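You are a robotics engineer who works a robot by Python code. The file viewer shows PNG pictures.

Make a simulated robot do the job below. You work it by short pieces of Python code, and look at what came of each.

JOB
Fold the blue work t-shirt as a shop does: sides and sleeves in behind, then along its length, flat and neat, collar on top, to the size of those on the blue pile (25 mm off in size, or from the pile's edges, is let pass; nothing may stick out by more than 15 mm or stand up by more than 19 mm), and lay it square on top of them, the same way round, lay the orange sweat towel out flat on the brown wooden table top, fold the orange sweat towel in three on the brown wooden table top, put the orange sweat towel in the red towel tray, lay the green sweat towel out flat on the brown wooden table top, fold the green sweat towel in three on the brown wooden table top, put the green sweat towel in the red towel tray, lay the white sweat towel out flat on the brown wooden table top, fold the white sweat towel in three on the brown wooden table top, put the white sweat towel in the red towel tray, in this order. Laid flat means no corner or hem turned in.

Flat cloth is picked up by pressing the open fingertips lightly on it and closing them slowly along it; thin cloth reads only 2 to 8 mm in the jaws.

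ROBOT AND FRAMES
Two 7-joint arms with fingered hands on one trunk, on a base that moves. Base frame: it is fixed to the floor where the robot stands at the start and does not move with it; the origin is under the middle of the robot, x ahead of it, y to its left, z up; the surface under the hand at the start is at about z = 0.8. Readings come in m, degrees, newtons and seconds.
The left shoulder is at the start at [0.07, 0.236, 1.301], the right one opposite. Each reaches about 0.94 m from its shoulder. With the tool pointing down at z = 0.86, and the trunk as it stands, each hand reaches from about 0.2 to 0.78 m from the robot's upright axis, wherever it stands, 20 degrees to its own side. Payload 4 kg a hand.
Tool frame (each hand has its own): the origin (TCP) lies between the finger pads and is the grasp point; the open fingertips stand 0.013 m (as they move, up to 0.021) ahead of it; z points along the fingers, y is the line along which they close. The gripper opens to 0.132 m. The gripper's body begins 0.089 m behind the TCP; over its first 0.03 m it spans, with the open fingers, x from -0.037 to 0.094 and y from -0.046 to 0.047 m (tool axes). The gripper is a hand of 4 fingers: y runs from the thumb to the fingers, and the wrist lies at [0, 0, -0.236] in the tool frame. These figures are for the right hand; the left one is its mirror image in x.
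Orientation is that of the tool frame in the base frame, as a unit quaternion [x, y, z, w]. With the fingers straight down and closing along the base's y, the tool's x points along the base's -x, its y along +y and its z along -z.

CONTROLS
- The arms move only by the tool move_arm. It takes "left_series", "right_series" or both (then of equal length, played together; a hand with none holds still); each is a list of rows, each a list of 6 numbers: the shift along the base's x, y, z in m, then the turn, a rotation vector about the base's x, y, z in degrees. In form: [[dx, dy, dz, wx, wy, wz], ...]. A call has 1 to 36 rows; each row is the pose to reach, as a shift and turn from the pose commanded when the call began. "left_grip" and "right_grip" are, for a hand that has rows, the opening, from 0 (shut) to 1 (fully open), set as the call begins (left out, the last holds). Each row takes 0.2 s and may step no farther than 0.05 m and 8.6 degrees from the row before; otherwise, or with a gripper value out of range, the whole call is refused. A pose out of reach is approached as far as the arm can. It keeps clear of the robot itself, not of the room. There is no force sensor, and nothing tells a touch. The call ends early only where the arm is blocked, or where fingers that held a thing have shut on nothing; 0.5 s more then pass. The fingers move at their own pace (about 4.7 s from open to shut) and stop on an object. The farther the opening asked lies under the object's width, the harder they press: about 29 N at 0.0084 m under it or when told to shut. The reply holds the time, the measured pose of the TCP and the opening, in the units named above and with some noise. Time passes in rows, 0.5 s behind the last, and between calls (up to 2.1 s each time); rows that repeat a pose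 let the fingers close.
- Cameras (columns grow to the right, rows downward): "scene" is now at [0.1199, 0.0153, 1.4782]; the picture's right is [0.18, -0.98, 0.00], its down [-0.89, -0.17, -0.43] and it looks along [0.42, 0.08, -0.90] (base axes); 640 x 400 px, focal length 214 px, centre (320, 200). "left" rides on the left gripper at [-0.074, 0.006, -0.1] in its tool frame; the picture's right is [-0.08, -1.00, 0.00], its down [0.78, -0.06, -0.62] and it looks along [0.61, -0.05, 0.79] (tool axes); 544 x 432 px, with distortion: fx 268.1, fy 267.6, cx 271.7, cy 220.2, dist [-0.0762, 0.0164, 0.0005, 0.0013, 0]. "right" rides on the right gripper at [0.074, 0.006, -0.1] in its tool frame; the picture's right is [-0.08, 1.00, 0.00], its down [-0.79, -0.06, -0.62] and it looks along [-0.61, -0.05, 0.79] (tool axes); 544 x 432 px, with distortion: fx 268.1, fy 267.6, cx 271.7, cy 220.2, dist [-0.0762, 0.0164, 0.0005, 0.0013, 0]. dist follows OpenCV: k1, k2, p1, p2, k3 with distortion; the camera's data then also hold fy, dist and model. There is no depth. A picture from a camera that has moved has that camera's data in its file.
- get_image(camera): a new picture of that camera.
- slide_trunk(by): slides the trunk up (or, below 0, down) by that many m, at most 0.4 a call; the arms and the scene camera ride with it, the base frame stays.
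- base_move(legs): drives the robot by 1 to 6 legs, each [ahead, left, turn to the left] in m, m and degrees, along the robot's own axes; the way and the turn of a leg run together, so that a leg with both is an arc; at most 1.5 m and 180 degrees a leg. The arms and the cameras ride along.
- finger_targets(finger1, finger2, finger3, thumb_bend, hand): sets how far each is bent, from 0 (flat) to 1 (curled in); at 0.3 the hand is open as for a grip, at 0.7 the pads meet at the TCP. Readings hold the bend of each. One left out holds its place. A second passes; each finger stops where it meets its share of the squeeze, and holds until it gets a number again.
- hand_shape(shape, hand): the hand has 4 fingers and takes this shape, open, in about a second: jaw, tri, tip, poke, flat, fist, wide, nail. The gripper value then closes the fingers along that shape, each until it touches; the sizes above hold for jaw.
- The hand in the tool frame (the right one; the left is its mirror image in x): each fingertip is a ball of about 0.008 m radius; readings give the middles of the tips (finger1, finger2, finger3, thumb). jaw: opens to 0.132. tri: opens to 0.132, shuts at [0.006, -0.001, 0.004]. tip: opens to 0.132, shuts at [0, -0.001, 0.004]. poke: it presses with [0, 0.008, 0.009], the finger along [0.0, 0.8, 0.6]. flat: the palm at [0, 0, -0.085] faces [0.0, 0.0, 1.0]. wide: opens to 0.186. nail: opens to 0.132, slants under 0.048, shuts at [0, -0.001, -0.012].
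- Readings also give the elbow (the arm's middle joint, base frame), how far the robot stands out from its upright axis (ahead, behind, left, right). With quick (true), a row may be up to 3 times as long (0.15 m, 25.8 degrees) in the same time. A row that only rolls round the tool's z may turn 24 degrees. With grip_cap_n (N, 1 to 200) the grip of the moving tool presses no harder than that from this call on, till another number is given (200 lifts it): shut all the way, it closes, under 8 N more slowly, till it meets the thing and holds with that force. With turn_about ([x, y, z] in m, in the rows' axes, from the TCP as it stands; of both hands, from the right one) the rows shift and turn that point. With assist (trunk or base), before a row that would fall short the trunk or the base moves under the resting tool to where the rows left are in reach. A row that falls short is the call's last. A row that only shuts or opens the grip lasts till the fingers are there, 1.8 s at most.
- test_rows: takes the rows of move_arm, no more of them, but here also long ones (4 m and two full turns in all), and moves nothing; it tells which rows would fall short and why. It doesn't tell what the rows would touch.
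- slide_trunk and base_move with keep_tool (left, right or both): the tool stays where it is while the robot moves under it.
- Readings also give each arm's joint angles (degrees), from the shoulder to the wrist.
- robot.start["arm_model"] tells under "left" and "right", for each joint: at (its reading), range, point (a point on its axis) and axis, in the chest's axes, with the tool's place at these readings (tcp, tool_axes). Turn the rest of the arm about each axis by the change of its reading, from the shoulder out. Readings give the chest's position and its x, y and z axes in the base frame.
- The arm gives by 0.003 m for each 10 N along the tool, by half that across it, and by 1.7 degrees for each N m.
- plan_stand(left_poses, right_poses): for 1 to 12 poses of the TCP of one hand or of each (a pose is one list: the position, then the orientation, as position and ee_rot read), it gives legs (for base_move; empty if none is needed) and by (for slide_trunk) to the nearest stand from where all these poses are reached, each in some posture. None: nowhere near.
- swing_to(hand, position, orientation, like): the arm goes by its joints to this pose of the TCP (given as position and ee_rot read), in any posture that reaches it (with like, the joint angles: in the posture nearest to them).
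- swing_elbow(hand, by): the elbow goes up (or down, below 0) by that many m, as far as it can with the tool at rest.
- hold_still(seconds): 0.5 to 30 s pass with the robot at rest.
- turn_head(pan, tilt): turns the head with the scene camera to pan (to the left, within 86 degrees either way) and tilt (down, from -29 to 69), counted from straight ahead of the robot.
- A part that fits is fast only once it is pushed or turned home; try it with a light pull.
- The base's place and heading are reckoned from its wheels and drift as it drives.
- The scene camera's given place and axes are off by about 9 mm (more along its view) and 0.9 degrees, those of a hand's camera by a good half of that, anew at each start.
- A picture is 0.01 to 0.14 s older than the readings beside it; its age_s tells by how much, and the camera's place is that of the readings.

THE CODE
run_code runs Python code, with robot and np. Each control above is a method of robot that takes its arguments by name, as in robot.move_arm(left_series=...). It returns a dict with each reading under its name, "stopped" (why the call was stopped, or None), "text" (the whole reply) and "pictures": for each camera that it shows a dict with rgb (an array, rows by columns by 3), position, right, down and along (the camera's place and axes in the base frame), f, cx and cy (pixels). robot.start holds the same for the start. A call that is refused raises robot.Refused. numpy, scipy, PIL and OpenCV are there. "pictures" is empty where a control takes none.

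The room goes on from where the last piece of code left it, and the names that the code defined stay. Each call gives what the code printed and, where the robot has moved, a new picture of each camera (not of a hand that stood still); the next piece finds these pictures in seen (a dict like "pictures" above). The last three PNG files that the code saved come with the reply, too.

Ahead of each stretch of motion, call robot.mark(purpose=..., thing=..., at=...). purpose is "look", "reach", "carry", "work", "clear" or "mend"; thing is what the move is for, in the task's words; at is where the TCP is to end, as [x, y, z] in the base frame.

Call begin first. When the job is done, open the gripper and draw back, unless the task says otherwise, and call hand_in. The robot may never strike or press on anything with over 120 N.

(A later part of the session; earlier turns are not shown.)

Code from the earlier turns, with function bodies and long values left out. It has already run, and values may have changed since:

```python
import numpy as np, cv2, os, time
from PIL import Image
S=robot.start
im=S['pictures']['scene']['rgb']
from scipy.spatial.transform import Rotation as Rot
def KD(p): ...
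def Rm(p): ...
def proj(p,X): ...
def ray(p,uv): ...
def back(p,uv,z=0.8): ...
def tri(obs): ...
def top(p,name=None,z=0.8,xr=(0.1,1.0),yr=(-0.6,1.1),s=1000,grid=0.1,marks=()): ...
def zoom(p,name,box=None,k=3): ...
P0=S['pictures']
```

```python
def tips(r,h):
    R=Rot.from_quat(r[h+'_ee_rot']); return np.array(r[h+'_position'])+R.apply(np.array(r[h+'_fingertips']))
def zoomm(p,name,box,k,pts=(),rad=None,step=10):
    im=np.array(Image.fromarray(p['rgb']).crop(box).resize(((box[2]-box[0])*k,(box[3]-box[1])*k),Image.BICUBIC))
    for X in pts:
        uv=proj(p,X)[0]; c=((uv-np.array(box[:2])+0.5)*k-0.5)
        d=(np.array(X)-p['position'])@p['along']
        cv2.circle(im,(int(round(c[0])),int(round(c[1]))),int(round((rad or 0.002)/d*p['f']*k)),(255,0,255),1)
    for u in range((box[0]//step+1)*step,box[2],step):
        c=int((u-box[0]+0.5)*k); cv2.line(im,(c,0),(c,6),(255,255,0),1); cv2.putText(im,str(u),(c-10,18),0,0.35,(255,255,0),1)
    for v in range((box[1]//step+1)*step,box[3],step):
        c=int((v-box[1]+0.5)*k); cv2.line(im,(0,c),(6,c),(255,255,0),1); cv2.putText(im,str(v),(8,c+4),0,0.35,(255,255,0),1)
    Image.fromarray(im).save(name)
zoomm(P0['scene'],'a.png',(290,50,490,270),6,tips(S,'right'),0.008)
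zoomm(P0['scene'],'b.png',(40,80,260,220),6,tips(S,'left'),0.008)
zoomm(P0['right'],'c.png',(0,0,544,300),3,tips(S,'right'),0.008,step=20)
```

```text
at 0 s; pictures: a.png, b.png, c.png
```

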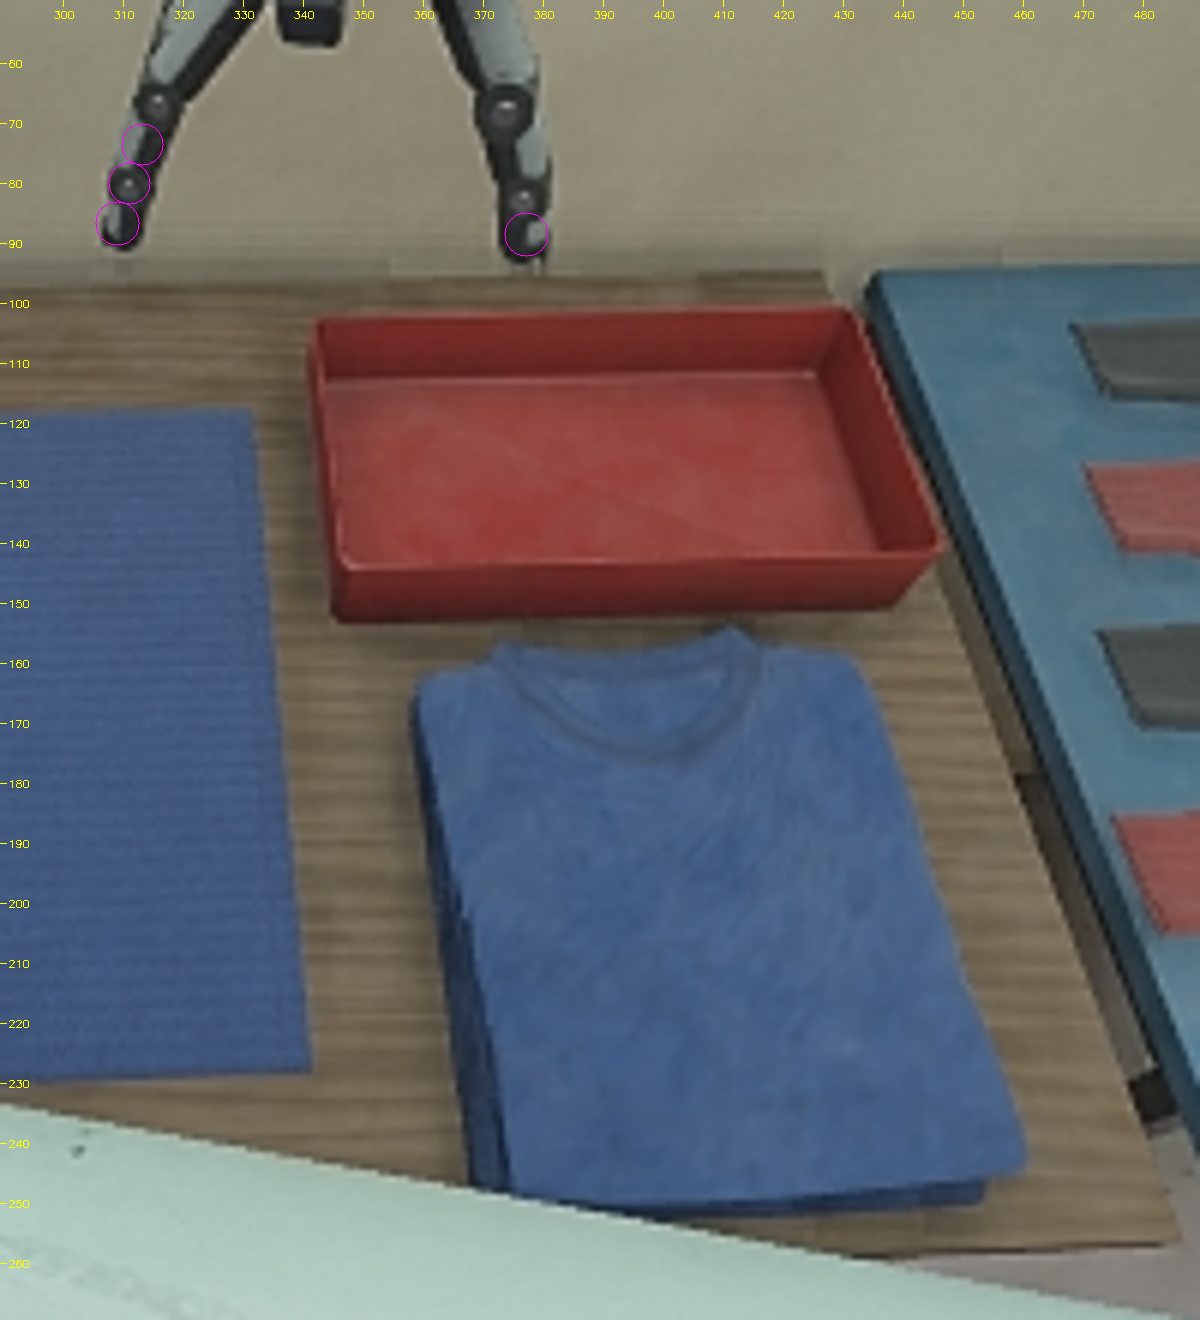

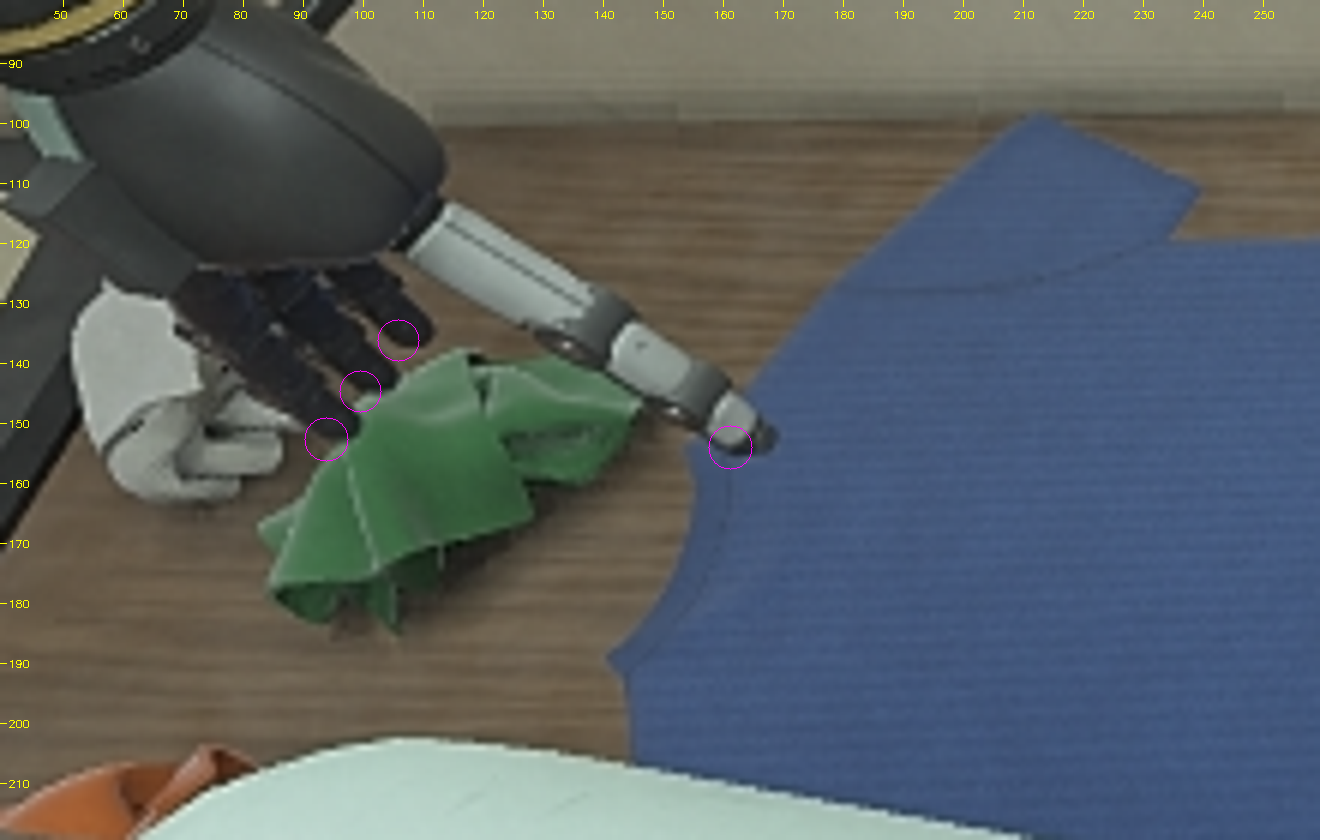

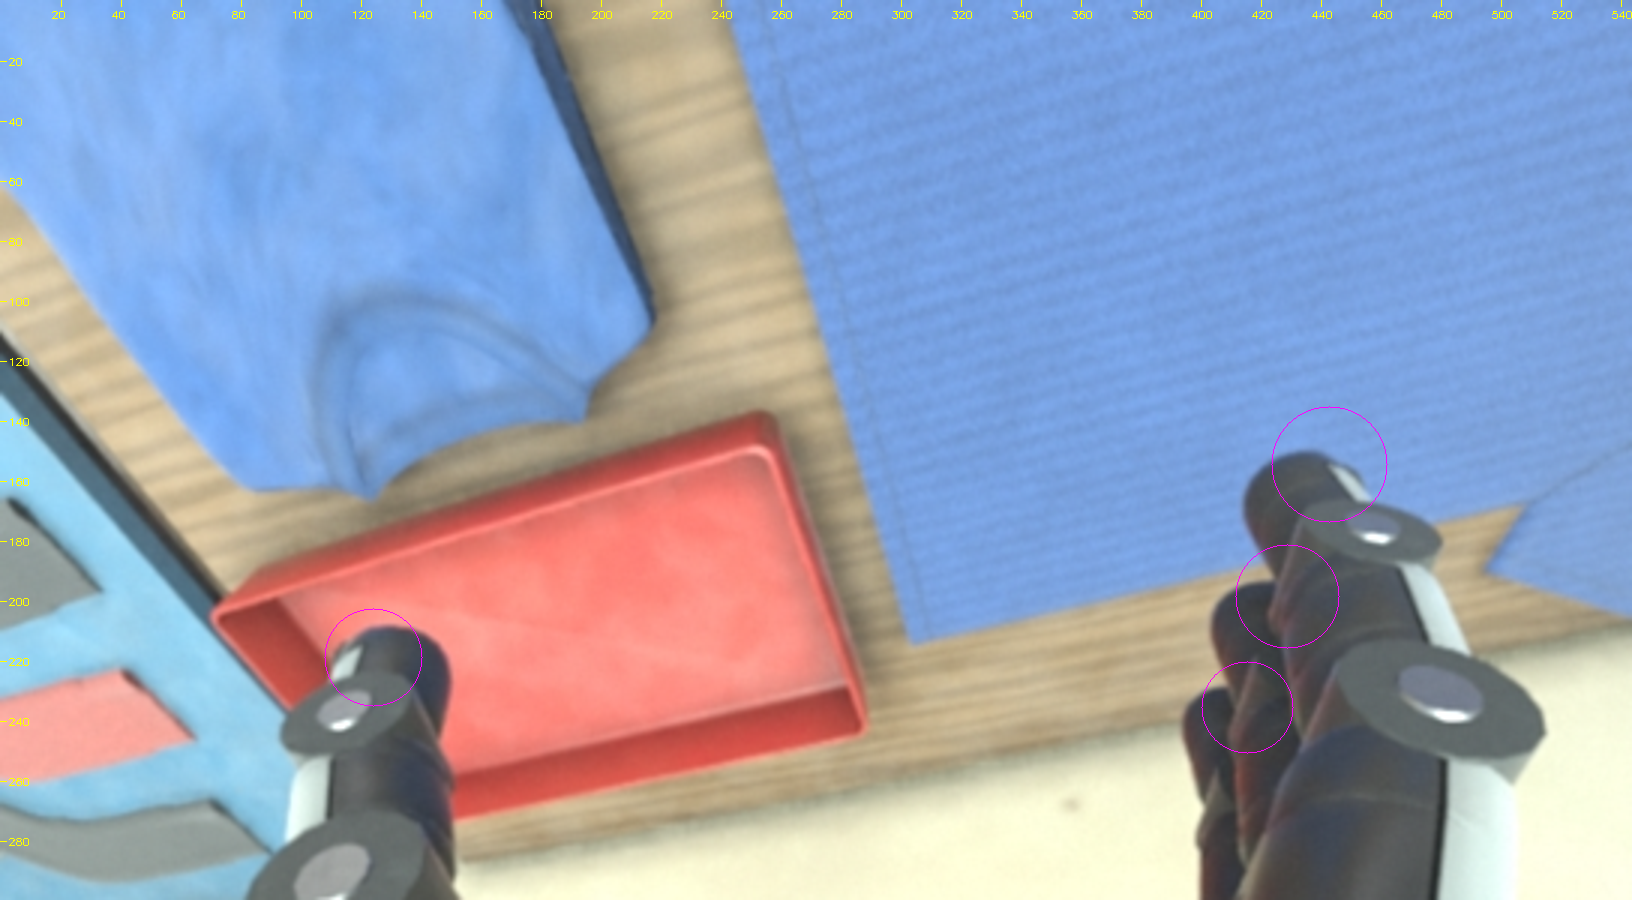

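```python
from scipy.optimize import least_squares
CAL={c:np.zeros(6) for c in('scene','left','right')}
def cal(p,c,d=None):
    d=CAL[c] if d is None else d
    q=dict(p); R=Rm(p); U,_,Vt=np.linalg.svd(R); R=U@Vt
    q['position']=np.array(p['position'])+d[:3]@R
    R2=Rot.from_rotvec(d[3:]).as_matrix()@R
    q['right'],q['down'],q['along']=R2
    return q
z3=lambda x,y,k=3,b=(0,0):((x+.5)/k-.5+b[0],(y+.5)/k-.5+b[1])
A=lambda x,y:z3(x,y,6,(290,50)); B=lambda x,y:z3(x,y,6,(40,80))
PIC={'s0':('scene',P0['scene']),'r0':('right',P0['right']),'l0':('left',P0['left'])}
# features: name -> (on table?, [(pic,uv)])
FE={'hemF':(1,[('s0',A(253,408)),('r0',z3(911,645))]),
 'slvFl':(1,[('s0',B(1202,188)),('r0',z3(1485,571))]),
 'pitF':(1,[('s0',B(1170,240)),('r0',z3(1526,505))]),
 'colN':(1,[('s0',B(606,657)),('l0',z3(363,206))]),
 'colN2':(1,[('s0',B(626,679)),('l0',z3(412,236))]),
 'gtip':(0,[('s0',B(399,634)),('l0',z3(98,213))]),
 'otip':(0,[('s0',B(212,745)),('l0',z3(98,396))]),
 'pcR':(0,[('s0',A(733,624)),('r0',z3(373,500))]),
 'pcL':(0,[('s0',A(497,641)),('r0',z3(584,421))]),
 'psR':(0,[('s0',A(853,656)),('r0',z3(250,490))]),
 'trFL':(0,[('s0',A(315,318)),('r0',z3(865,734))]),
 'trNR':(0,[('s0',A(942,550)),('r0',z3(212,612))]),
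 'trNL':(0,[('s0',A(342,568)),('r0',z3(770,449))]),
 'trNLb':(1,[('s0',A(333,621)),('r0',z3(773,409))]),
 'sock1':(0,[('s0',A(1084,466)),('r0',z3(124,671))]),
 'sock2':(0,[('s0',A(1122,550)),('r0',z3(193,738))]),
 'spot':(0,[('s0',z3(813,125)),('r0',z3(1072,804))]),
}
FE.pop('sock1');FE.pop('sock2')
tr,tl=tips(S,'right'),tips(S,'left')
FIX=[('s0',tr[0],(309.5,87.3),1.2),('s0',tr[3],(376.5,88.8),1.2),('s0',tl[3],(165,151.5),1.5),('s0',tl[0],(108,133.3),1.5),('s0',tl[1],(102,141.8),1.5),('s0',tl[2],(95.5,149.7),1.5),
 ('r0',tr[0],(434,169),5),('r0',tr[1],(421,210),5),('r0',tr[2],(409,244),5),('r0',tr[3],(132,226),5),
 ('l0',tl[0],(129.5,149.7),5),('l0',tl[1],(139.5,194.7),5),('l0',tl[2],(148.7,230),5),('l0',tl[3],(431.7,214.7),5)]
def BA(PIC,FE,FIX,zs=0.01,z0=0.8,show=True):
    names=list(FE); cams=['scene','left','right']
    X0=[tri([(cal(PIC[k][1],PIC[k][0]),uv) for k,uv in FE[n][1]])[0] for n in names]
    x0=np.r_[np.concatenate([CAL[c] for c in cams]),z0,np.ravel(X0)]
    def res(x):
        D={c:x[6*i:6*i+6] for i,c in enumerate(cams)}; zt=x[18]; X=x[19:].reshape(-1,3)
        Q={k:cal(p,c,D[c]) for k,(c,p) in PIC.items()}
        r=[D['scene']/np.array([.006,.006,.009,.01,.01,.01]),D['left']/np.array([.004,.004,.005,.006,.006,.006]),D['right']/np.array([.004,.004,.005,.006,.006,.006]),[(zt-z0)/zs]]
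        for n,P in zip(names,X):
            if FE[n][0]: r.append([(P[2]-zt)/0.001])
            for k,uv in FE[n][1]: r.append((proj(Q[k],P)[0]-uv)/(0.5 if k[0]=='s' else 1.0))
        for k,P,uv,s in FIX: r.append((proj(Q[k],P)[0]-uv)/s)
        return np.concatenate(r)
    s=least_squares(res,x0,loss='soft_l1',x_scale=0.01)
    x=s.x
    for i,c in enumerate(cams): CAL[c]=x[6*i:6*i+6]; print(c,np.round(CAL[c][:3]*1000,1),np.round(np.degrees(CAL[c][3:]),2))
    print('zt',x[18],'cost',s.cost)
    out=dict(zip(names,x[19:].reshape(-1,3)))
    if show:
        for n in names: print(n,np.round(out[n],4),[np.round(proj(cal(PIC[k][1],PIC[k][0]),out[n])[0]-uv,1).tolist() for k,uv in FE[n][1]])
    return out,x[18]
out,zt=BA(PIC,FE,FIX)
for k,P,uv,s in FIX: print(k,np.round(proj(cal(PIC[k][1],PIC[k][0]),P)[0]-uv,1))
s0=cal(P0['scene'],'scene'); l0=cal(P0['left'],'left'); r0=cal(P0['right'],'right')
print('table near edge',back(s0,[A(1181,1243),A(870,1259)],zt),back(l0,[z3(62,732),z3(600,671),z3(1600,559)],zt))
print('table far edge',back(s0,[A(822,270),A(20,289),B(460,127)],zt))
```

```text
scene [ -6.3   1.2 -11.4] [ 0.33 -0.74  0.38]
left [-6.8  2.5 -7.6] [0.08 0.45 0.04]
right [-0.1 -5.2 -4.1] [ 0.24 -0.05  1.4 ]
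zt 0.7996661696294383 cost 101.47107002030745
hemF [0.8289 0.0914 0.7996] [[-0.1, -0.4], [-0.3, -0.6]]
slvFl [0.7857 0.4909 0.7997] [[-0.3, -0.1], [-0.6, -0.2]]
pitF [0.7341 0.4961 0.7997] [[-0.2, -0.3], [-0.5, -0.5]]
colN [0.3513 0.7069 0.7996] [[-0.2, -0.1], [0.3, -0.1]]
colN2 [0.3394 0.6865 0.7997] [[0.0, 0.1], [-0.0, -0.1]]
gtip [0.343  0.8412 0.795 ] [[-0.5, 0.0], [0.7, -0.6]]
otip [0.2539 0.8736 0.8124] [[1.4, 0.1], [-2.6, 1.6]]
pcR [ 0.6851 -0.245   0.8171] [[-0.1, 0.1], [-0.1, 0.1]]
pcL [ 0.6443 -0.0983  0.8155] [[0.5, -0.1], [0.7, -0.4]]
psR [ 0.6695 -0.3178  0.8233] [[-0.1, 0.1], [-0.1, 0.1]]
trFL [0.8782 0.0568 0.8401] [[0.1, -0.0], [0.2, -0.0]]
trNR [ 0.7366 -0.3599  0.8555] [[-0.0, 0.0], [-0.1, 0.1]]
trNL [0.6557 0.0093 0.8469] [[0.0, -0.0], [0.0, -0.0]]
trNLb [0.6509 0.0088 0.7997] [[-0.0, -0.0], [-0.1, 0.0]]
spot [ 6904874.1926  2776304.8021 -3992435.8986] [[0.3, 0.3], [30.1, 53.9]]
s0 [ 0.5 -0. ]
s0 [0.2 1. ]
s0 [-1.2  0.4]
s0 [0.1 0.4]
s0 [-0.   0.2]
s0 [0.8 0.3]
r0 [4.3 2.1]
r0 [2.8 2.1]
r0 [1.6 2.6]
r0 [-3.9 -1.7]
l0 [-2.2  0.7]
l0 [-0.4  0.3]
l0 [ 1.1 -1.1]
l0 [-1.3  0.8]
table near edge [[ 0.33547058 -0.48963597  0.79966617]
 [ 0.29594416 -0.32536061  0.79966617]] [[-0.01268696  1.03433518  0.79966617]
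 [ 0.08284357  0.61737752  0.79966617]
 [ 0.22422187  0.00844914  0.79966617]]
table far edge [[ 1.05692526 -0.31903381  0.79966617]
 [ 0.91126294  0.28312044  0.79966617]
 [ 0.73534827  1.0419991   0.79966617]]
at 0 s; pictures: none, as the robot has not moved
```

```python
FE.pop('spot')
out,zt=BA(PIC,FE,FIX)
s0=cal(P0['scene'],'scene'); l0=cal(P0['left'],'left'); r0=cal(P0['right'],'right')
ne=np.r_[back(s0,[A(1181,1243),A(870,1259)],zt),back(l0,[z3(62,732),z3(600,671),z3(1600,559)],zt)]
k,c=np.polyfit(ne[:,1],ne[:,0],1); TH=np.arctan(-k); print('theta',np.degrees(TH),c, ne[:,0]-k*ne[:,1]-c)
def T2B(P):
    P=np.array(P,float); return Rot.from_rotvec([0,0,TH]).apply(P)
def B2T(P):
    P=np.array(P,float); return Rot.from_rotvec([0,0,-TH]).apply(P)
def inT(p):
    q=dict(p)
    for k in('position','right','down','along'): q[k]=B2T(p[k])
    return q
def cam(pics,c): return inT(cal(pics[c],c))
for n in out: print(n,np.round(B2T(out[n]),4))
print(np.round(B2T(ne),3)); print(np.round(B2T(back(s0,[A(822,270),A(20,289),B(460,127)],zt)),3))
top(cam(P0,'scene'),'a.png',z=zt,xr=(0.15,1.05),yr=(-0.65,1.1))
top(cam(P0,'left'),'b.png',z=zt,xr=(0.15,0.65),yr=(-0.1,1.1))
top(cam(P0,'right'),'c.png',z=zt,xr=(0.4,1.05),yr=(-0.65,0.5))
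```

```text
scene [-2.4  5.8 -8.1] [-0.09 -0.39  0.3 ]
left [-6.1  2.6 -7.9] [0.08 0.68 0.08]
right [ 0.8 -3.9 -5.1] [-0.05  0.04  1.02]
zt 0.8021088762298462 cost 15.827072333433696
hemF [0.8267 0.092  0.8021] [[0.0, -0.1], [0.0, -0.2]]
slvFl [0.7869 0.4916 0.8021] [[-0.1, 0.0], [-0.1, 0.0]]
pitF [0.7353 0.4969 0.8021] [[-0.1, -0.2], [-0.2, -0.3]]
colN [0.352 0.707 0.802] [[-0.2, -0.1], [0.3, -0.1]]
colN2 [0.3402 0.6866 0.8022] [[-0.0, 0.1], [0.0, -0.1]]
gtip [0.3438 0.841  0.7983] [[-0.4, 0.0], [0.5, -0.5]]
otip [0.2548 0.8741 0.8147] [[1.5, 0.1], [-2.6, 1.7]]
pcR [ 0.6784 -0.2394  0.8241] [[-0.1, 0.1], [-0.2, 0.2]]
pcL [ 0.6398 -0.0954  0.8213] [[0.5, -0.1], [0.7, -0.4]]
psR [ 0.6625 -0.3108  0.8302] [[-0.1, 0.1], [-0.1, 0.2]]
trFL [0.862  0.0567 0.8552] [[0.2, -0.0], [0.5, -0.1]]
trNR [ 0.7282 -0.3522  0.862 ] [[-0.1, 0.1], [-0.1, 0.2]]
trNL [0.6525 0.0106 0.851 ] [[-0.0, 0.0], [-0.0, 0.0]]
trNLb [0.6488 0.0102 0.8022] [[-0.0, 0.2], [-0.0, 0.3]]
theta 12.842849320821859 0.22546855989390188 [-9.11145378e-05 -2.22978771e-03 -7.94424270e-04  3.46523738e-05
  3.08067414e-03]
hemF [ 0.8265 -0.094   0.8021]
slvFl [0.8765 0.3044 0.8021]
pitF [0.8273 0.321  0.8021]
colN [0.5004 0.6111 0.802 ]
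colN2 [0.4843 0.5939 0.8022]
gtip [0.5222 0.7435 0.7983]
otip [0.4427 0.7956 0.8147]
pcR [ 0.6082 -0.3842  0.8241]
pcL [ 0.6026 -0.2352  0.8213]
psR [ 0.5769 -0.4503  0.8302]
trFL [ 0.853  -0.1363  0.8552]
trNR [ 0.6317 -0.5053  0.862 ]
trNL [ 0.6385 -0.1347  0.851 ]
trNLb [ 0.6348 -0.1343  0.8022]
[[ 0.22  -0.544  0.802]
 [ 0.218 -0.378  0.802]
 [ 0.219  1.012  0.802]
 [ 0.22   0.584  0.802]
 [ 0.223 -0.036  0.802]]
[[ 0.957 -0.541  0.802]
 [ 0.953  0.075  0.802]
 [ 0.954  0.859  0.802]]
at 0 s; pictures: a.png, b.png, c.png
```

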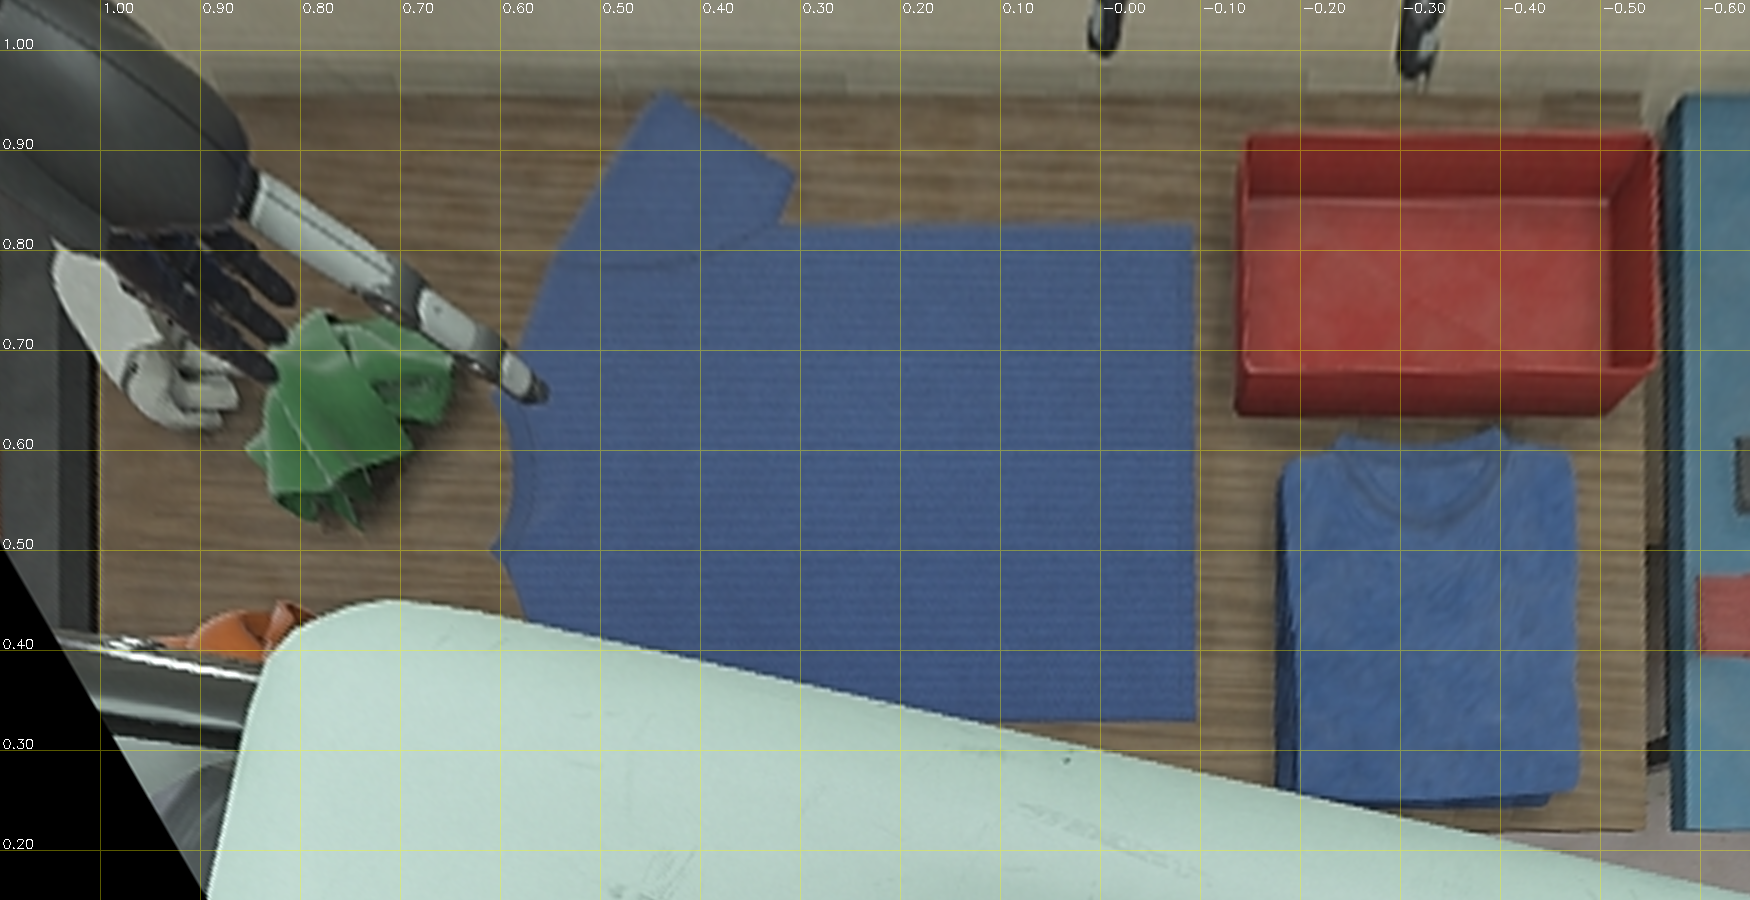

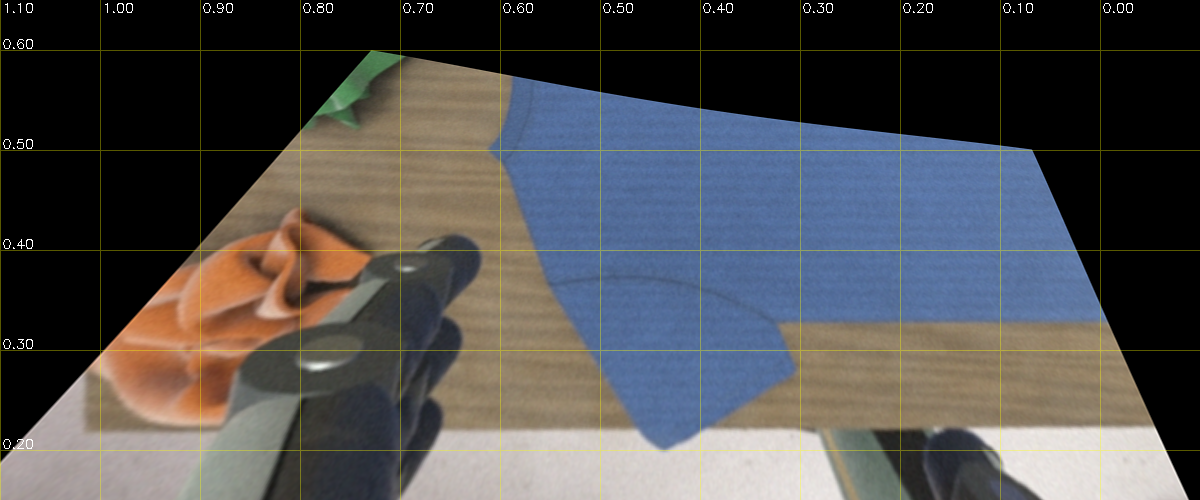

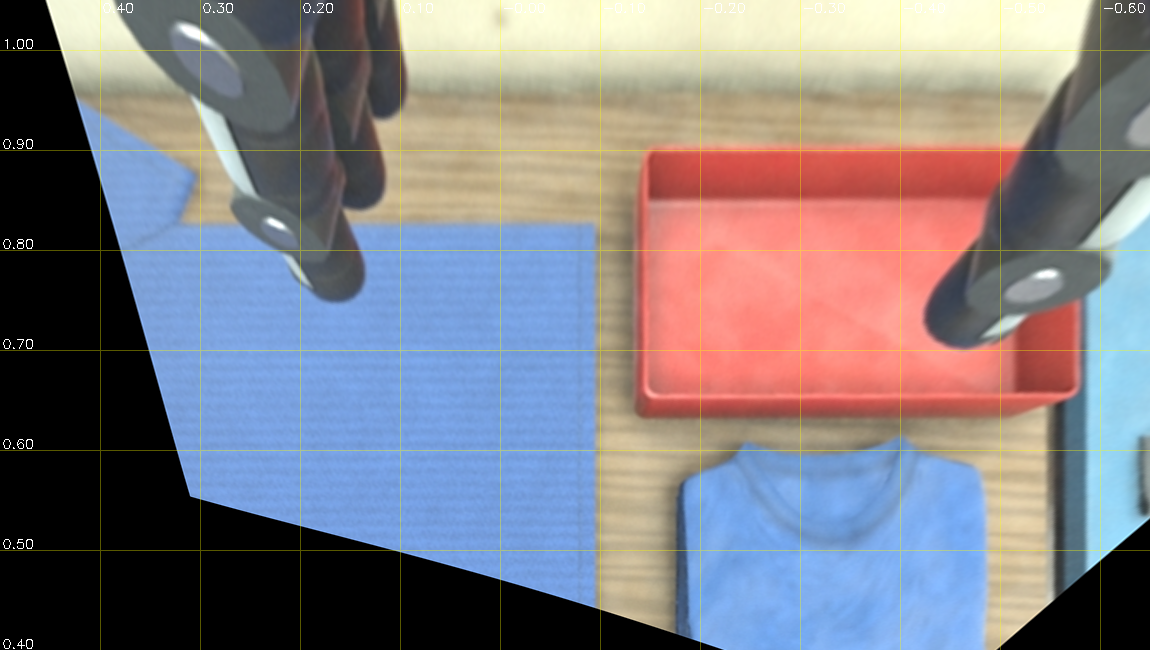

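```python
top(cam(P0,'scene'),'a.png',z=0.83,xr=(0.2,0.68),yr=(-0.55,-0.1),s=2000,grid=0.05)
top(cam(P0,'right'),'b.png',z=0.83,xr=(0.2,0.68),yr=(-0.55,-0.1),s=2000,grid=0.05)
AM=S['arm_model']
def FK(h,q):
    m=AM[h]; R=np.eye(3); t=np.zeros(3); pts=[]; axs=[]
    for i in range(7):
        p=np.array(m['point'][i]); a=np.array(m['axis'][i]); a=a/np.linalg.norm(a)
        pts.append(R@p+t); axs.append(R@a)
        Ri=Rot.from_rotvec(a*np.radians(q[i]-m['at'][i])).as_matrix()
        t=t+R@(p-Ri@p); R=R@Ri
    return R@np.array(m['tcp'])+t, R@np.array(m['tool_axes']).T, np.array(pts), np.array(axs)
def IK(h,pos,Rt,q0,margin=4,it=150):
    q=np.array(q0,float); rg=np.array(AM[h]['range']); lo=rg[:,0]+margin; hi=rg[:,1]-margin
    def f(q):
        p,R,_,_=FK(h,q); return np.r_[(p-pos)*1000,np.degrees(Rot.from_matrix(R@Rt.T).as_rotvec())*3,(q-q0)*0.002]
    s=least_squares(f,np.clip(q,lo+.01,hi-.01),bounds=(lo,hi),max_nfev=it)
    r=f(s.x); return s.x,np.linalg.norm(r[:3]),np.linalg.norm(r[3:6])/3
RD=Rot.from_quat([0,1,0,0])
def ORI(yaw,tilt=(0,0)):
    # table frame: yaw about z of the 'fingers down, closing along y' pose; tilt=(da,db): fingers lean toward +a / +b in degrees
    return Rot.from_rotvec(np.radians([tilt[1],-tilt[0],0]))*Rot.from_euler('z',yaw,degrees=True)*RD
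for h in('left','right'):
    p,R,pts,ax=FK(h,S[h+'_joint angles']); print(h,p,np.linalg.norm(pts[3]-pts[1]),np.linalg.norm(pts[5]-pts[3]),np.linalg.norm(p-pts[5]))
def scan(h,pa,pb,pz,yaw,tilt,base,chz,n=6):
    pos=np.array([pa-base[0],pb-base[1],pz-chz]); best=None
    rs=np.random.RandomState(0); rg=np.array(AM[h]['range'])
    for i in range(n):
        q0=np.array(S[h+'_joint angles']) if i==0 else rg[:,0]+(rg[:,1]-rg[:,0])*rs.rand(7)
        q,e,er=IK(h,pos,ORI(yaw,tilt).as_matrix(),q0)
        if best is None or e+er<best[1]+best[2]-0.5: best=(q,e,er)
    return np.round(best[0]),round(best[1],1),round(best[2],1)
for base,chz in(((0.12,0.2),1.2),((0.10,0.2),1.12),((0.05,0.2),1.2)):
    print(base,chz)
    for tilt in(0,20,35):
        print(' L',tilt,scan('left',0.905,0.385,0.815,180,(tilt,0),base,chz,3),' R',scan('right',0.81,-0.07,0.815,0,(tilt,0),base,chz,3))
```

```text
left [ 0.33815266  0.48140345 -0.19792218] 0.34882336430146893 0.32001765709721003 0.23641696217552186
right [ 0.55266912  0.03778097 -0.13535622] 0.34879255993214664 0.3192485549450247 0.23632270310549147
(0.12, 0.2) 1.2
 L 0 (array([  87.,   -2., -143.,   18.,  -51.,   44.,   43.]), np.float64(17.1), np.float64(9.7))  R (array([  99.,   14., -143.,   50.,  -52.,   38.,   45.]), np.float64(0.0), np.float64(0.0))
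 L 20 (array([ 62.,   9., -25.,  36., -57., -62., -22.]), np.float64(0.0), np.float64(0.0))  R (array([ 107.,   28., -142.,   81.,  -37.,    5.,   57.]), np.float64(0.0), np.float64(0.0))
 L 35 (array([ 42.,  11., -19.,  66., -33., -66., -41.]), np.float64(0.0), np.float64(0.0))  R (array([ 107.,   34., -143.,   93.,  -27.,  -18.,   56.]), np.float64(0.0), np.float64(0.0))
(0.1, 0.2) 1.12
 L 0 (array([  95.,   -2., -143.,   20.,  -55.,   47.,   41.]), np.float64(20.0), np.float64(11.8))  R (array([ 103.,   10., -143.,   41.,  -63.,   46.,   36.]), np.float64(0.0), np.float64(0.0))
 L 20 (array([ 77.,   7., -32.,  23., -64., -57., -16.]), np.float64(0.0), np.float64(0.0))  R (array([ 114.,   27., -140.,   79.,  -43.,   12.,   55.]), np.float64(0.0), np.float64(0.0))
 L 35 (array([ 60.,  17., -34.,  59., -60., -58.,  -8.]), np.float64(0.0), np.float64(0.0))  R (array([ 117.,   33., -143.,   94.,  -33.,  -10.,   59.]), np.float64(0.0), np.float64(0.0))
(0.05, 0.2) 1.2
 L 0 (array([ 72.,  -3.,  -1.,  10.,  -0., -68., -86.]), np.float64(36.9), np.float64(15.0))  R (array([  88.,    4., -143.,   19.,  -56.,   45.,   34.]), np.float64(10.3), np.float64(6.1))
 L 20 (array([ 71.,  -4.,  -3.,  10.,  -0., -58., -85.]), np.float64(8.6), np.float64(3.2))  R (array([ 100.,   19., -141.,   58.,  -37.,   16.,   52.]), np.float64(0.0), np.float64(0.0))
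 L 35 (array([ 59.,   8., -29.,  36., -29., -51., -42.]), np.float64(0.0), np.float64(0.0))  R (array([ 102.,   27., -141.,   76.,  -26.,   -7.,   54.]), np.float64(0.0), np.float64(0.0))
at 0 s; pictures: a.png, b.png
```

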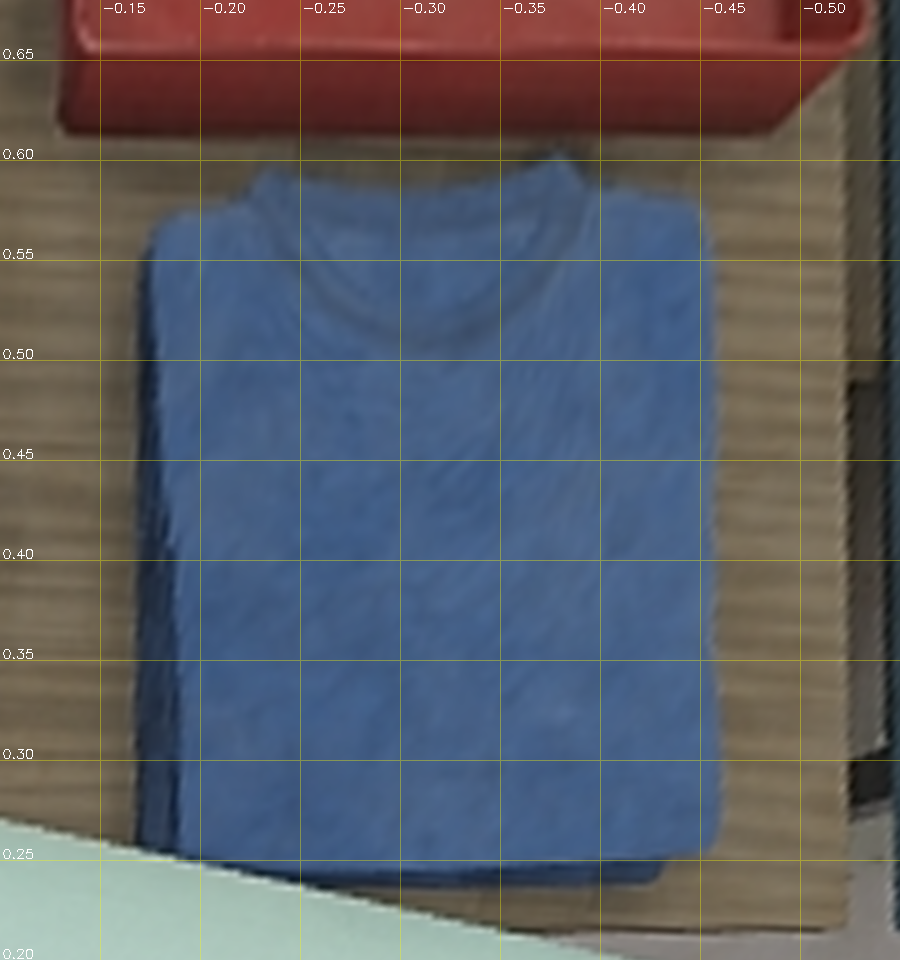

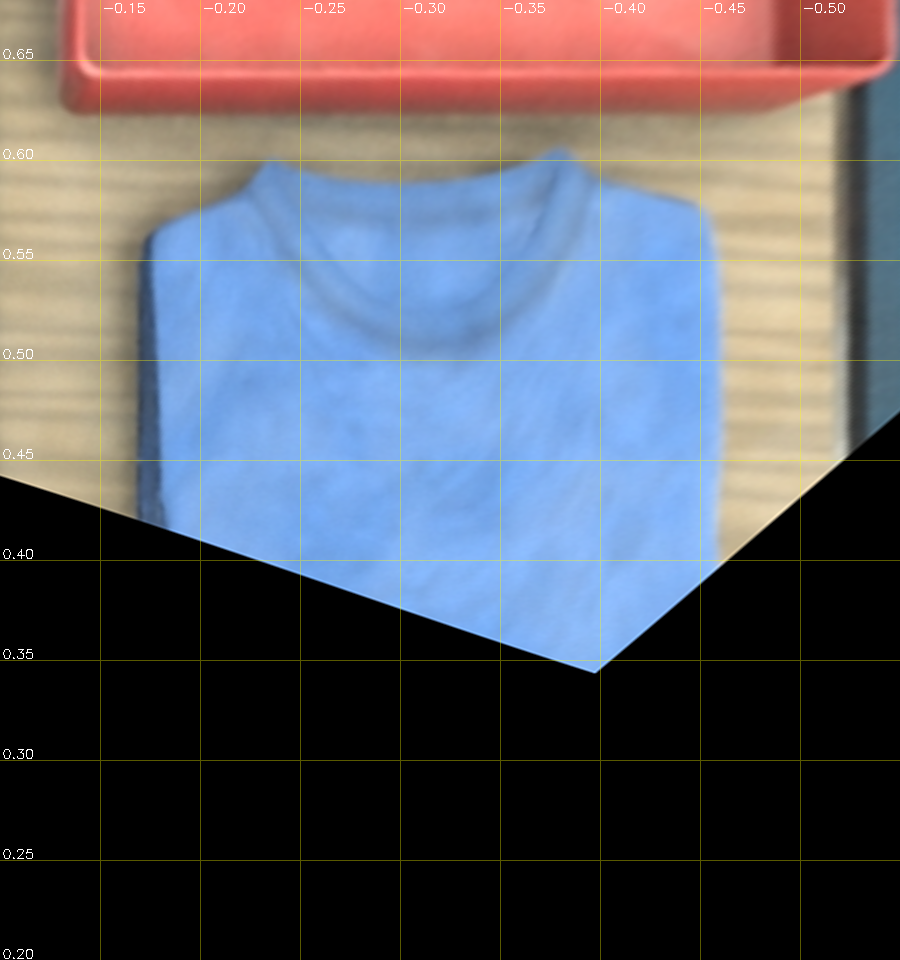

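```python
c=l0['position']
d1=ray(l0,[z3(1165,610)])[0]; d2=ray(l0,[z3(1262,600)])[0]; d3=ray(l0,[z3(1075,620)])[0]
k1,k2=d1[1]/d1[0],d2[1]/d2[0]
dx=-2*c[1]/(k1+k2); print('column front x',c[0]+dx,'half width',c[1]+k1*dx)
d4=ray(l0,[z3(1625,1100)])[0]; print('rail dir', c[0]+(-0.06-c[1])/d4[1]*d4[0], c[2]+(-0.06-c[1])/d4[1]*d4[2])
for base,chz in(((0.09,0.19),1.17),((0.11,0.19),1.2)):
    print(base,chz)
    for tilt in(25,30,35):
        print(' L',tilt,scan('left',0.92,0.42,0.812,0,(tilt,0),base,chz,1),' R',scan('right',0.812,-0.055,0.815,0,(tilt-10,0),base,chz,1))
    print(' L end',scan('left',0.51,0.42,0.83,0,(30,0),base,chz,1),' R',scan('right',0.616,-0.055,0.83,0,(20,0),base,chz,1))
r=robot.plan_stand(left_poses=[list(T2B([0.92,0.42,0.812]))+list((Rot.from_euler('z',TH)*ORI(0,(32,0))).as_quat())],right_poses=[list(T2B([0.812,-0.055,0.815]))+list((Rot.from_euler('z',TH)*ORI(0,(20,0))).as_quat())])
print(r)
```

```text
column front x -0.06334646804085503 half width 0.06820914744256507
rail dir -0.057908722202619556 0.99444590342519
(0.09, 0.19) 1.17
 L 25 (array([  87.,    6., -118.,   21.,  -51.,   15., -153.]), np.float64(0.0), np.float64(0.0))  R (array([ 106.,   19., -141.,   67.,  -42.,   19.,   56.]), np.float64(0.0), np.float64(0.0))
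 L 30 (array([  81.,   17.,  -85.,   35.,  -54.,  -14., -168.]), np.float64(0.0), np.float64(0.0))  R (array([ 107.,   23., -139.,   74.,  -41.,   10.,   57.]), np.float64(0.0), np.float64(0.0))
 L 35 (array([  77.,   23.,  -81.,   47.,  -50.,  -22., -168.]), np.float64(0.0), np.float64(0.0))  R (array([ 108.,   25., -140.,   79.,  -37.,    2.,   58.]), np.float64(0.0), np.float64(0.0))
 L end (array([-62., 135.,  40., 140., -54., -33., -97.]), np.float64(14.9), np.float64(4.4))  R (array([ 120.,   41., -140.,  120.,  -48.,  -13.,   71.]), np.float64(0.0), np.float64(0.0))
(0.11, 0.19) 1.2
 L 25 (array([  80.,   14.,  -88.,   30.,  -57.,  -10., -168.]), np.float64(0.0), np.float64(0.0))  R (array([ 104.,   22., -139.,   72.,  -42.,   13.,   56.]), np.float64(0.0), np.float64(0.0))
 L 30 (array([  75.,   22.,  -81.,   44.,  -53.,  -21., -168.]), np.float64(0.0), np.float64(0.0))  R (array([ 106.,   24., -141.,   78.,  -38.,    6.,   59.]), np.float64(0.0), np.float64(0.0))
 L 35 (array([  72.,   26.,  -79.,   53.,  -48.,  -26., -168.]), np.float64(0.0), np.float64(0.0))  R (array([ 106.,   26., -141.,   83.,  -35.,   -2.,   59.]), np.float64(0.0), np.float64(0.0))
 L end (array([-62., 143.,  29., 140., -42., -39., -96.]), np.float64(18.0), np.float64(4.5))  R (array([ 116.,   42., -141.,  122.,  -46.,  -18.,   71.]), np.float64(0.0), np.float64(0.0))
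{'stopped': None, 'text': 'legs: [[0.15, 0.15, 0.0]]\nby: -0.1', 'legs': [[0.15, 0.15, 0.0]], 'by': -0.1, 'pictures': {}}
at 0 s; pictures: scene
```

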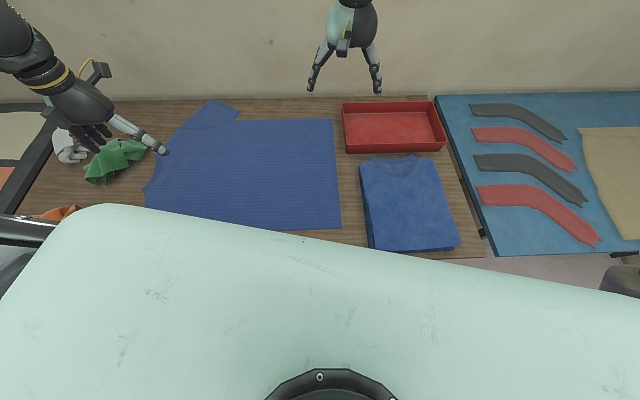

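```python
LAST=dict(S)
def upd(r):
    global LAST
    for k,v in r.items():
        if k not in('pictures','text'): LAST[k]=v
    if r.get('stopped'): print('STOPPED:',r['stopped'])
    return r
def basepose():
    x,y,h=LAST['robot x, y, heading']; p=B2T([x,y,0]); return np.array([p[0],p[1],h-np.degrees(TH)])
def leg_to(a,b,hd=0.):
    c=basepose(); d=np.array([a-c[0],b-c[1],0]); t=hd-c[2]
    v=Rot.from_euler('z',-(c[2]+t/2),degrees=True).apply(d)/np.sinc(np.radians(t)/2/np.pi)
    return [float(v[0]),float(v[1]),float(t)]
def mark(purpose,thing,at): robot.mark(purpose=purpose,thing=thing,at=[float(v) for v in T2B(at)])
def pose(h):
    return B2T(LAST[h+'_position']), Rot.from_euler('z',-TH)*Rot.from_quat(LAST[h+'_ee_rot'])
def show():
    for h in('left','right'):
        p,R=pose(h); print(h,np.round(p,4),'y',np.round(R.apply([0,1,0]),2),'z',np.round(R.apply([0,0,1]),2),'w',LAST[h+'_gripper_width'],LAST[h+'_shape'],LAST[h+'_joint angles'],'elb',np.round(B2T(LAST[h+'_elbow']),2))
    print('base',np.round(basepose(),4),'chest',LAST['chest position'][2],'t',LAST['clock'])
SH='blue work t-shirt'
mark('reach',SH,[0.92,0.42,0.815])
t0=time.time()
r=upd(robot.base_move(legs=[leg_to(0.17,0.18)]))
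print(r['text'],time.time()-t0); show()
```

```text
clock: 2.4
left_position: [0.3513, 0.7593, 1.0982]
left_ee_rot: [-0.113, 0.994, 0.001, 0.001]
left_gripper_width: 0.1319
left_shape: jaw
left_bend: [0.3, 0.3, 0.3, 0.3]
left_fingertips: [[-0.0233, 0.0743, 0.0043], [0.0009, 0.0745, 0.0048], [0.0235, 0.0738, 0.0051], [0.0009, -0.0756, 0.0032]]
left_joint angles: [11.4, 124.0, -15.9, 125.1, -67.7, 25.1, -147.6]
left_elbow: [0.0669, 0.738, 1.491]
right_position: [0.6582, 0.3732, 1.1616]
right_ee_rot: [-0.109, 0.994, 0.003, 0.0]
right_gripper_width: 0.1319
right_shape: jaw
right_bend: [0.3, 0.3, 0.3, 0.3]
right_fingertips: [[0.0228, 0.0746, 0.0049], [0.0004, 0.0745, 0.0048], [-0.0234, 0.0744, 0.0053], [0.0001, -0.0739, 0.0039]]
right_joint angles: [128.4, -4.0, -120.0, 74.6, -68.4, 45.3, 77.3]
right_elbow: [0.503, 0.1061, 1.5031]
trunk travel left (down, up): [-0.78, 0.16]
robot x, y, heading: [0.1202, 0.209, 12.3]
stands out: [0.61, 0.29, 0.62, 0.3]
chest position: [0.1248, 0.2137, 1.3005]
chest axes: [[0.9759, 0.2183, -0.0033], [-0.2184, 0.9759, -0.003], [0.0026, 0.0037, 1.0]]
head pan, tilt: [10.5, 64.5] 2.5692903995513916
left [0.5113 0.6622 1.0982] y [-0.  1.  0.] z [ 0.  0. -1.] w 0.1319 jaw [11.4, 124.0, -15.9, 125.1, -67.7, 25.1, -147.6] elb [0.23 0.7  1.49]
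right [0.7247 0.2176 1.1616] y [0.01 1.   0.01] z [ 0.    0.01 -1.  ] w 0.1319 jaw [128.4, -4.0, -120.0, 74.6, -68.4, 45.3, 77.3] elb [ 0.51 -0.01  1.5 ]
base [ 0.1636  0.1771 -0.5428] chest 1.3005 t 2.4
at 2 s; pictures: scene, right, left
```

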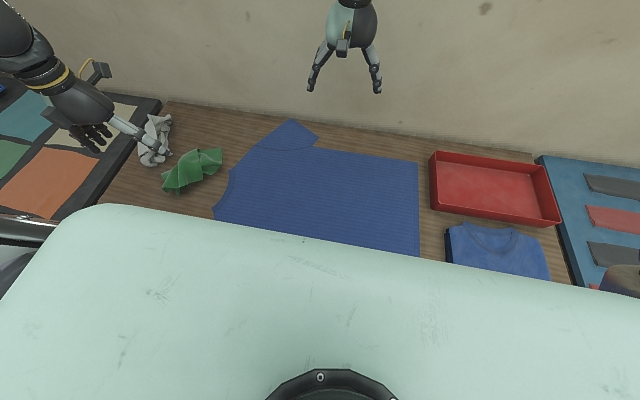

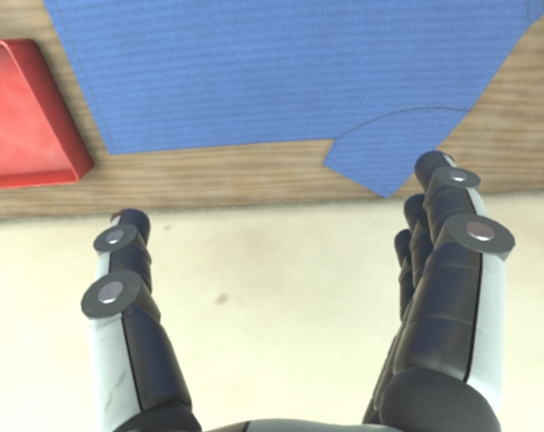

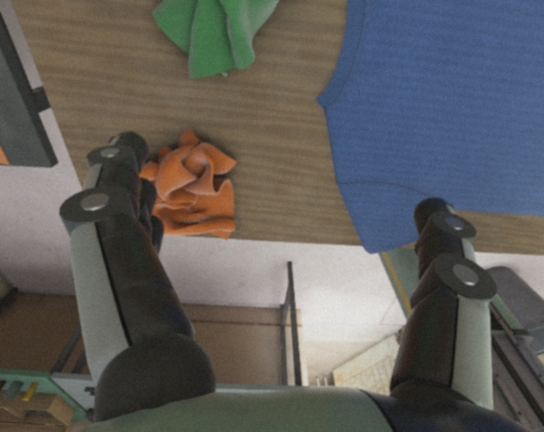

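```python
P1=dict(seen)
top(cam(P1,'scene'),'a.png',z=zt,xr=(0.4,1.05),yr=(-0.65,1.1))
top(cam(P1,'left'),'b.png',z=zt,xr=(0.15,0.75),yr=(0.2,1.1),s=1500)
top(cam(P1,'right'),'c.png',z=zt,xr=(0.55,1.05),yr=(-0.3,0.7),s=1500)
```

```text
at 2 s; pictures: a.png, b.png, c.png
```

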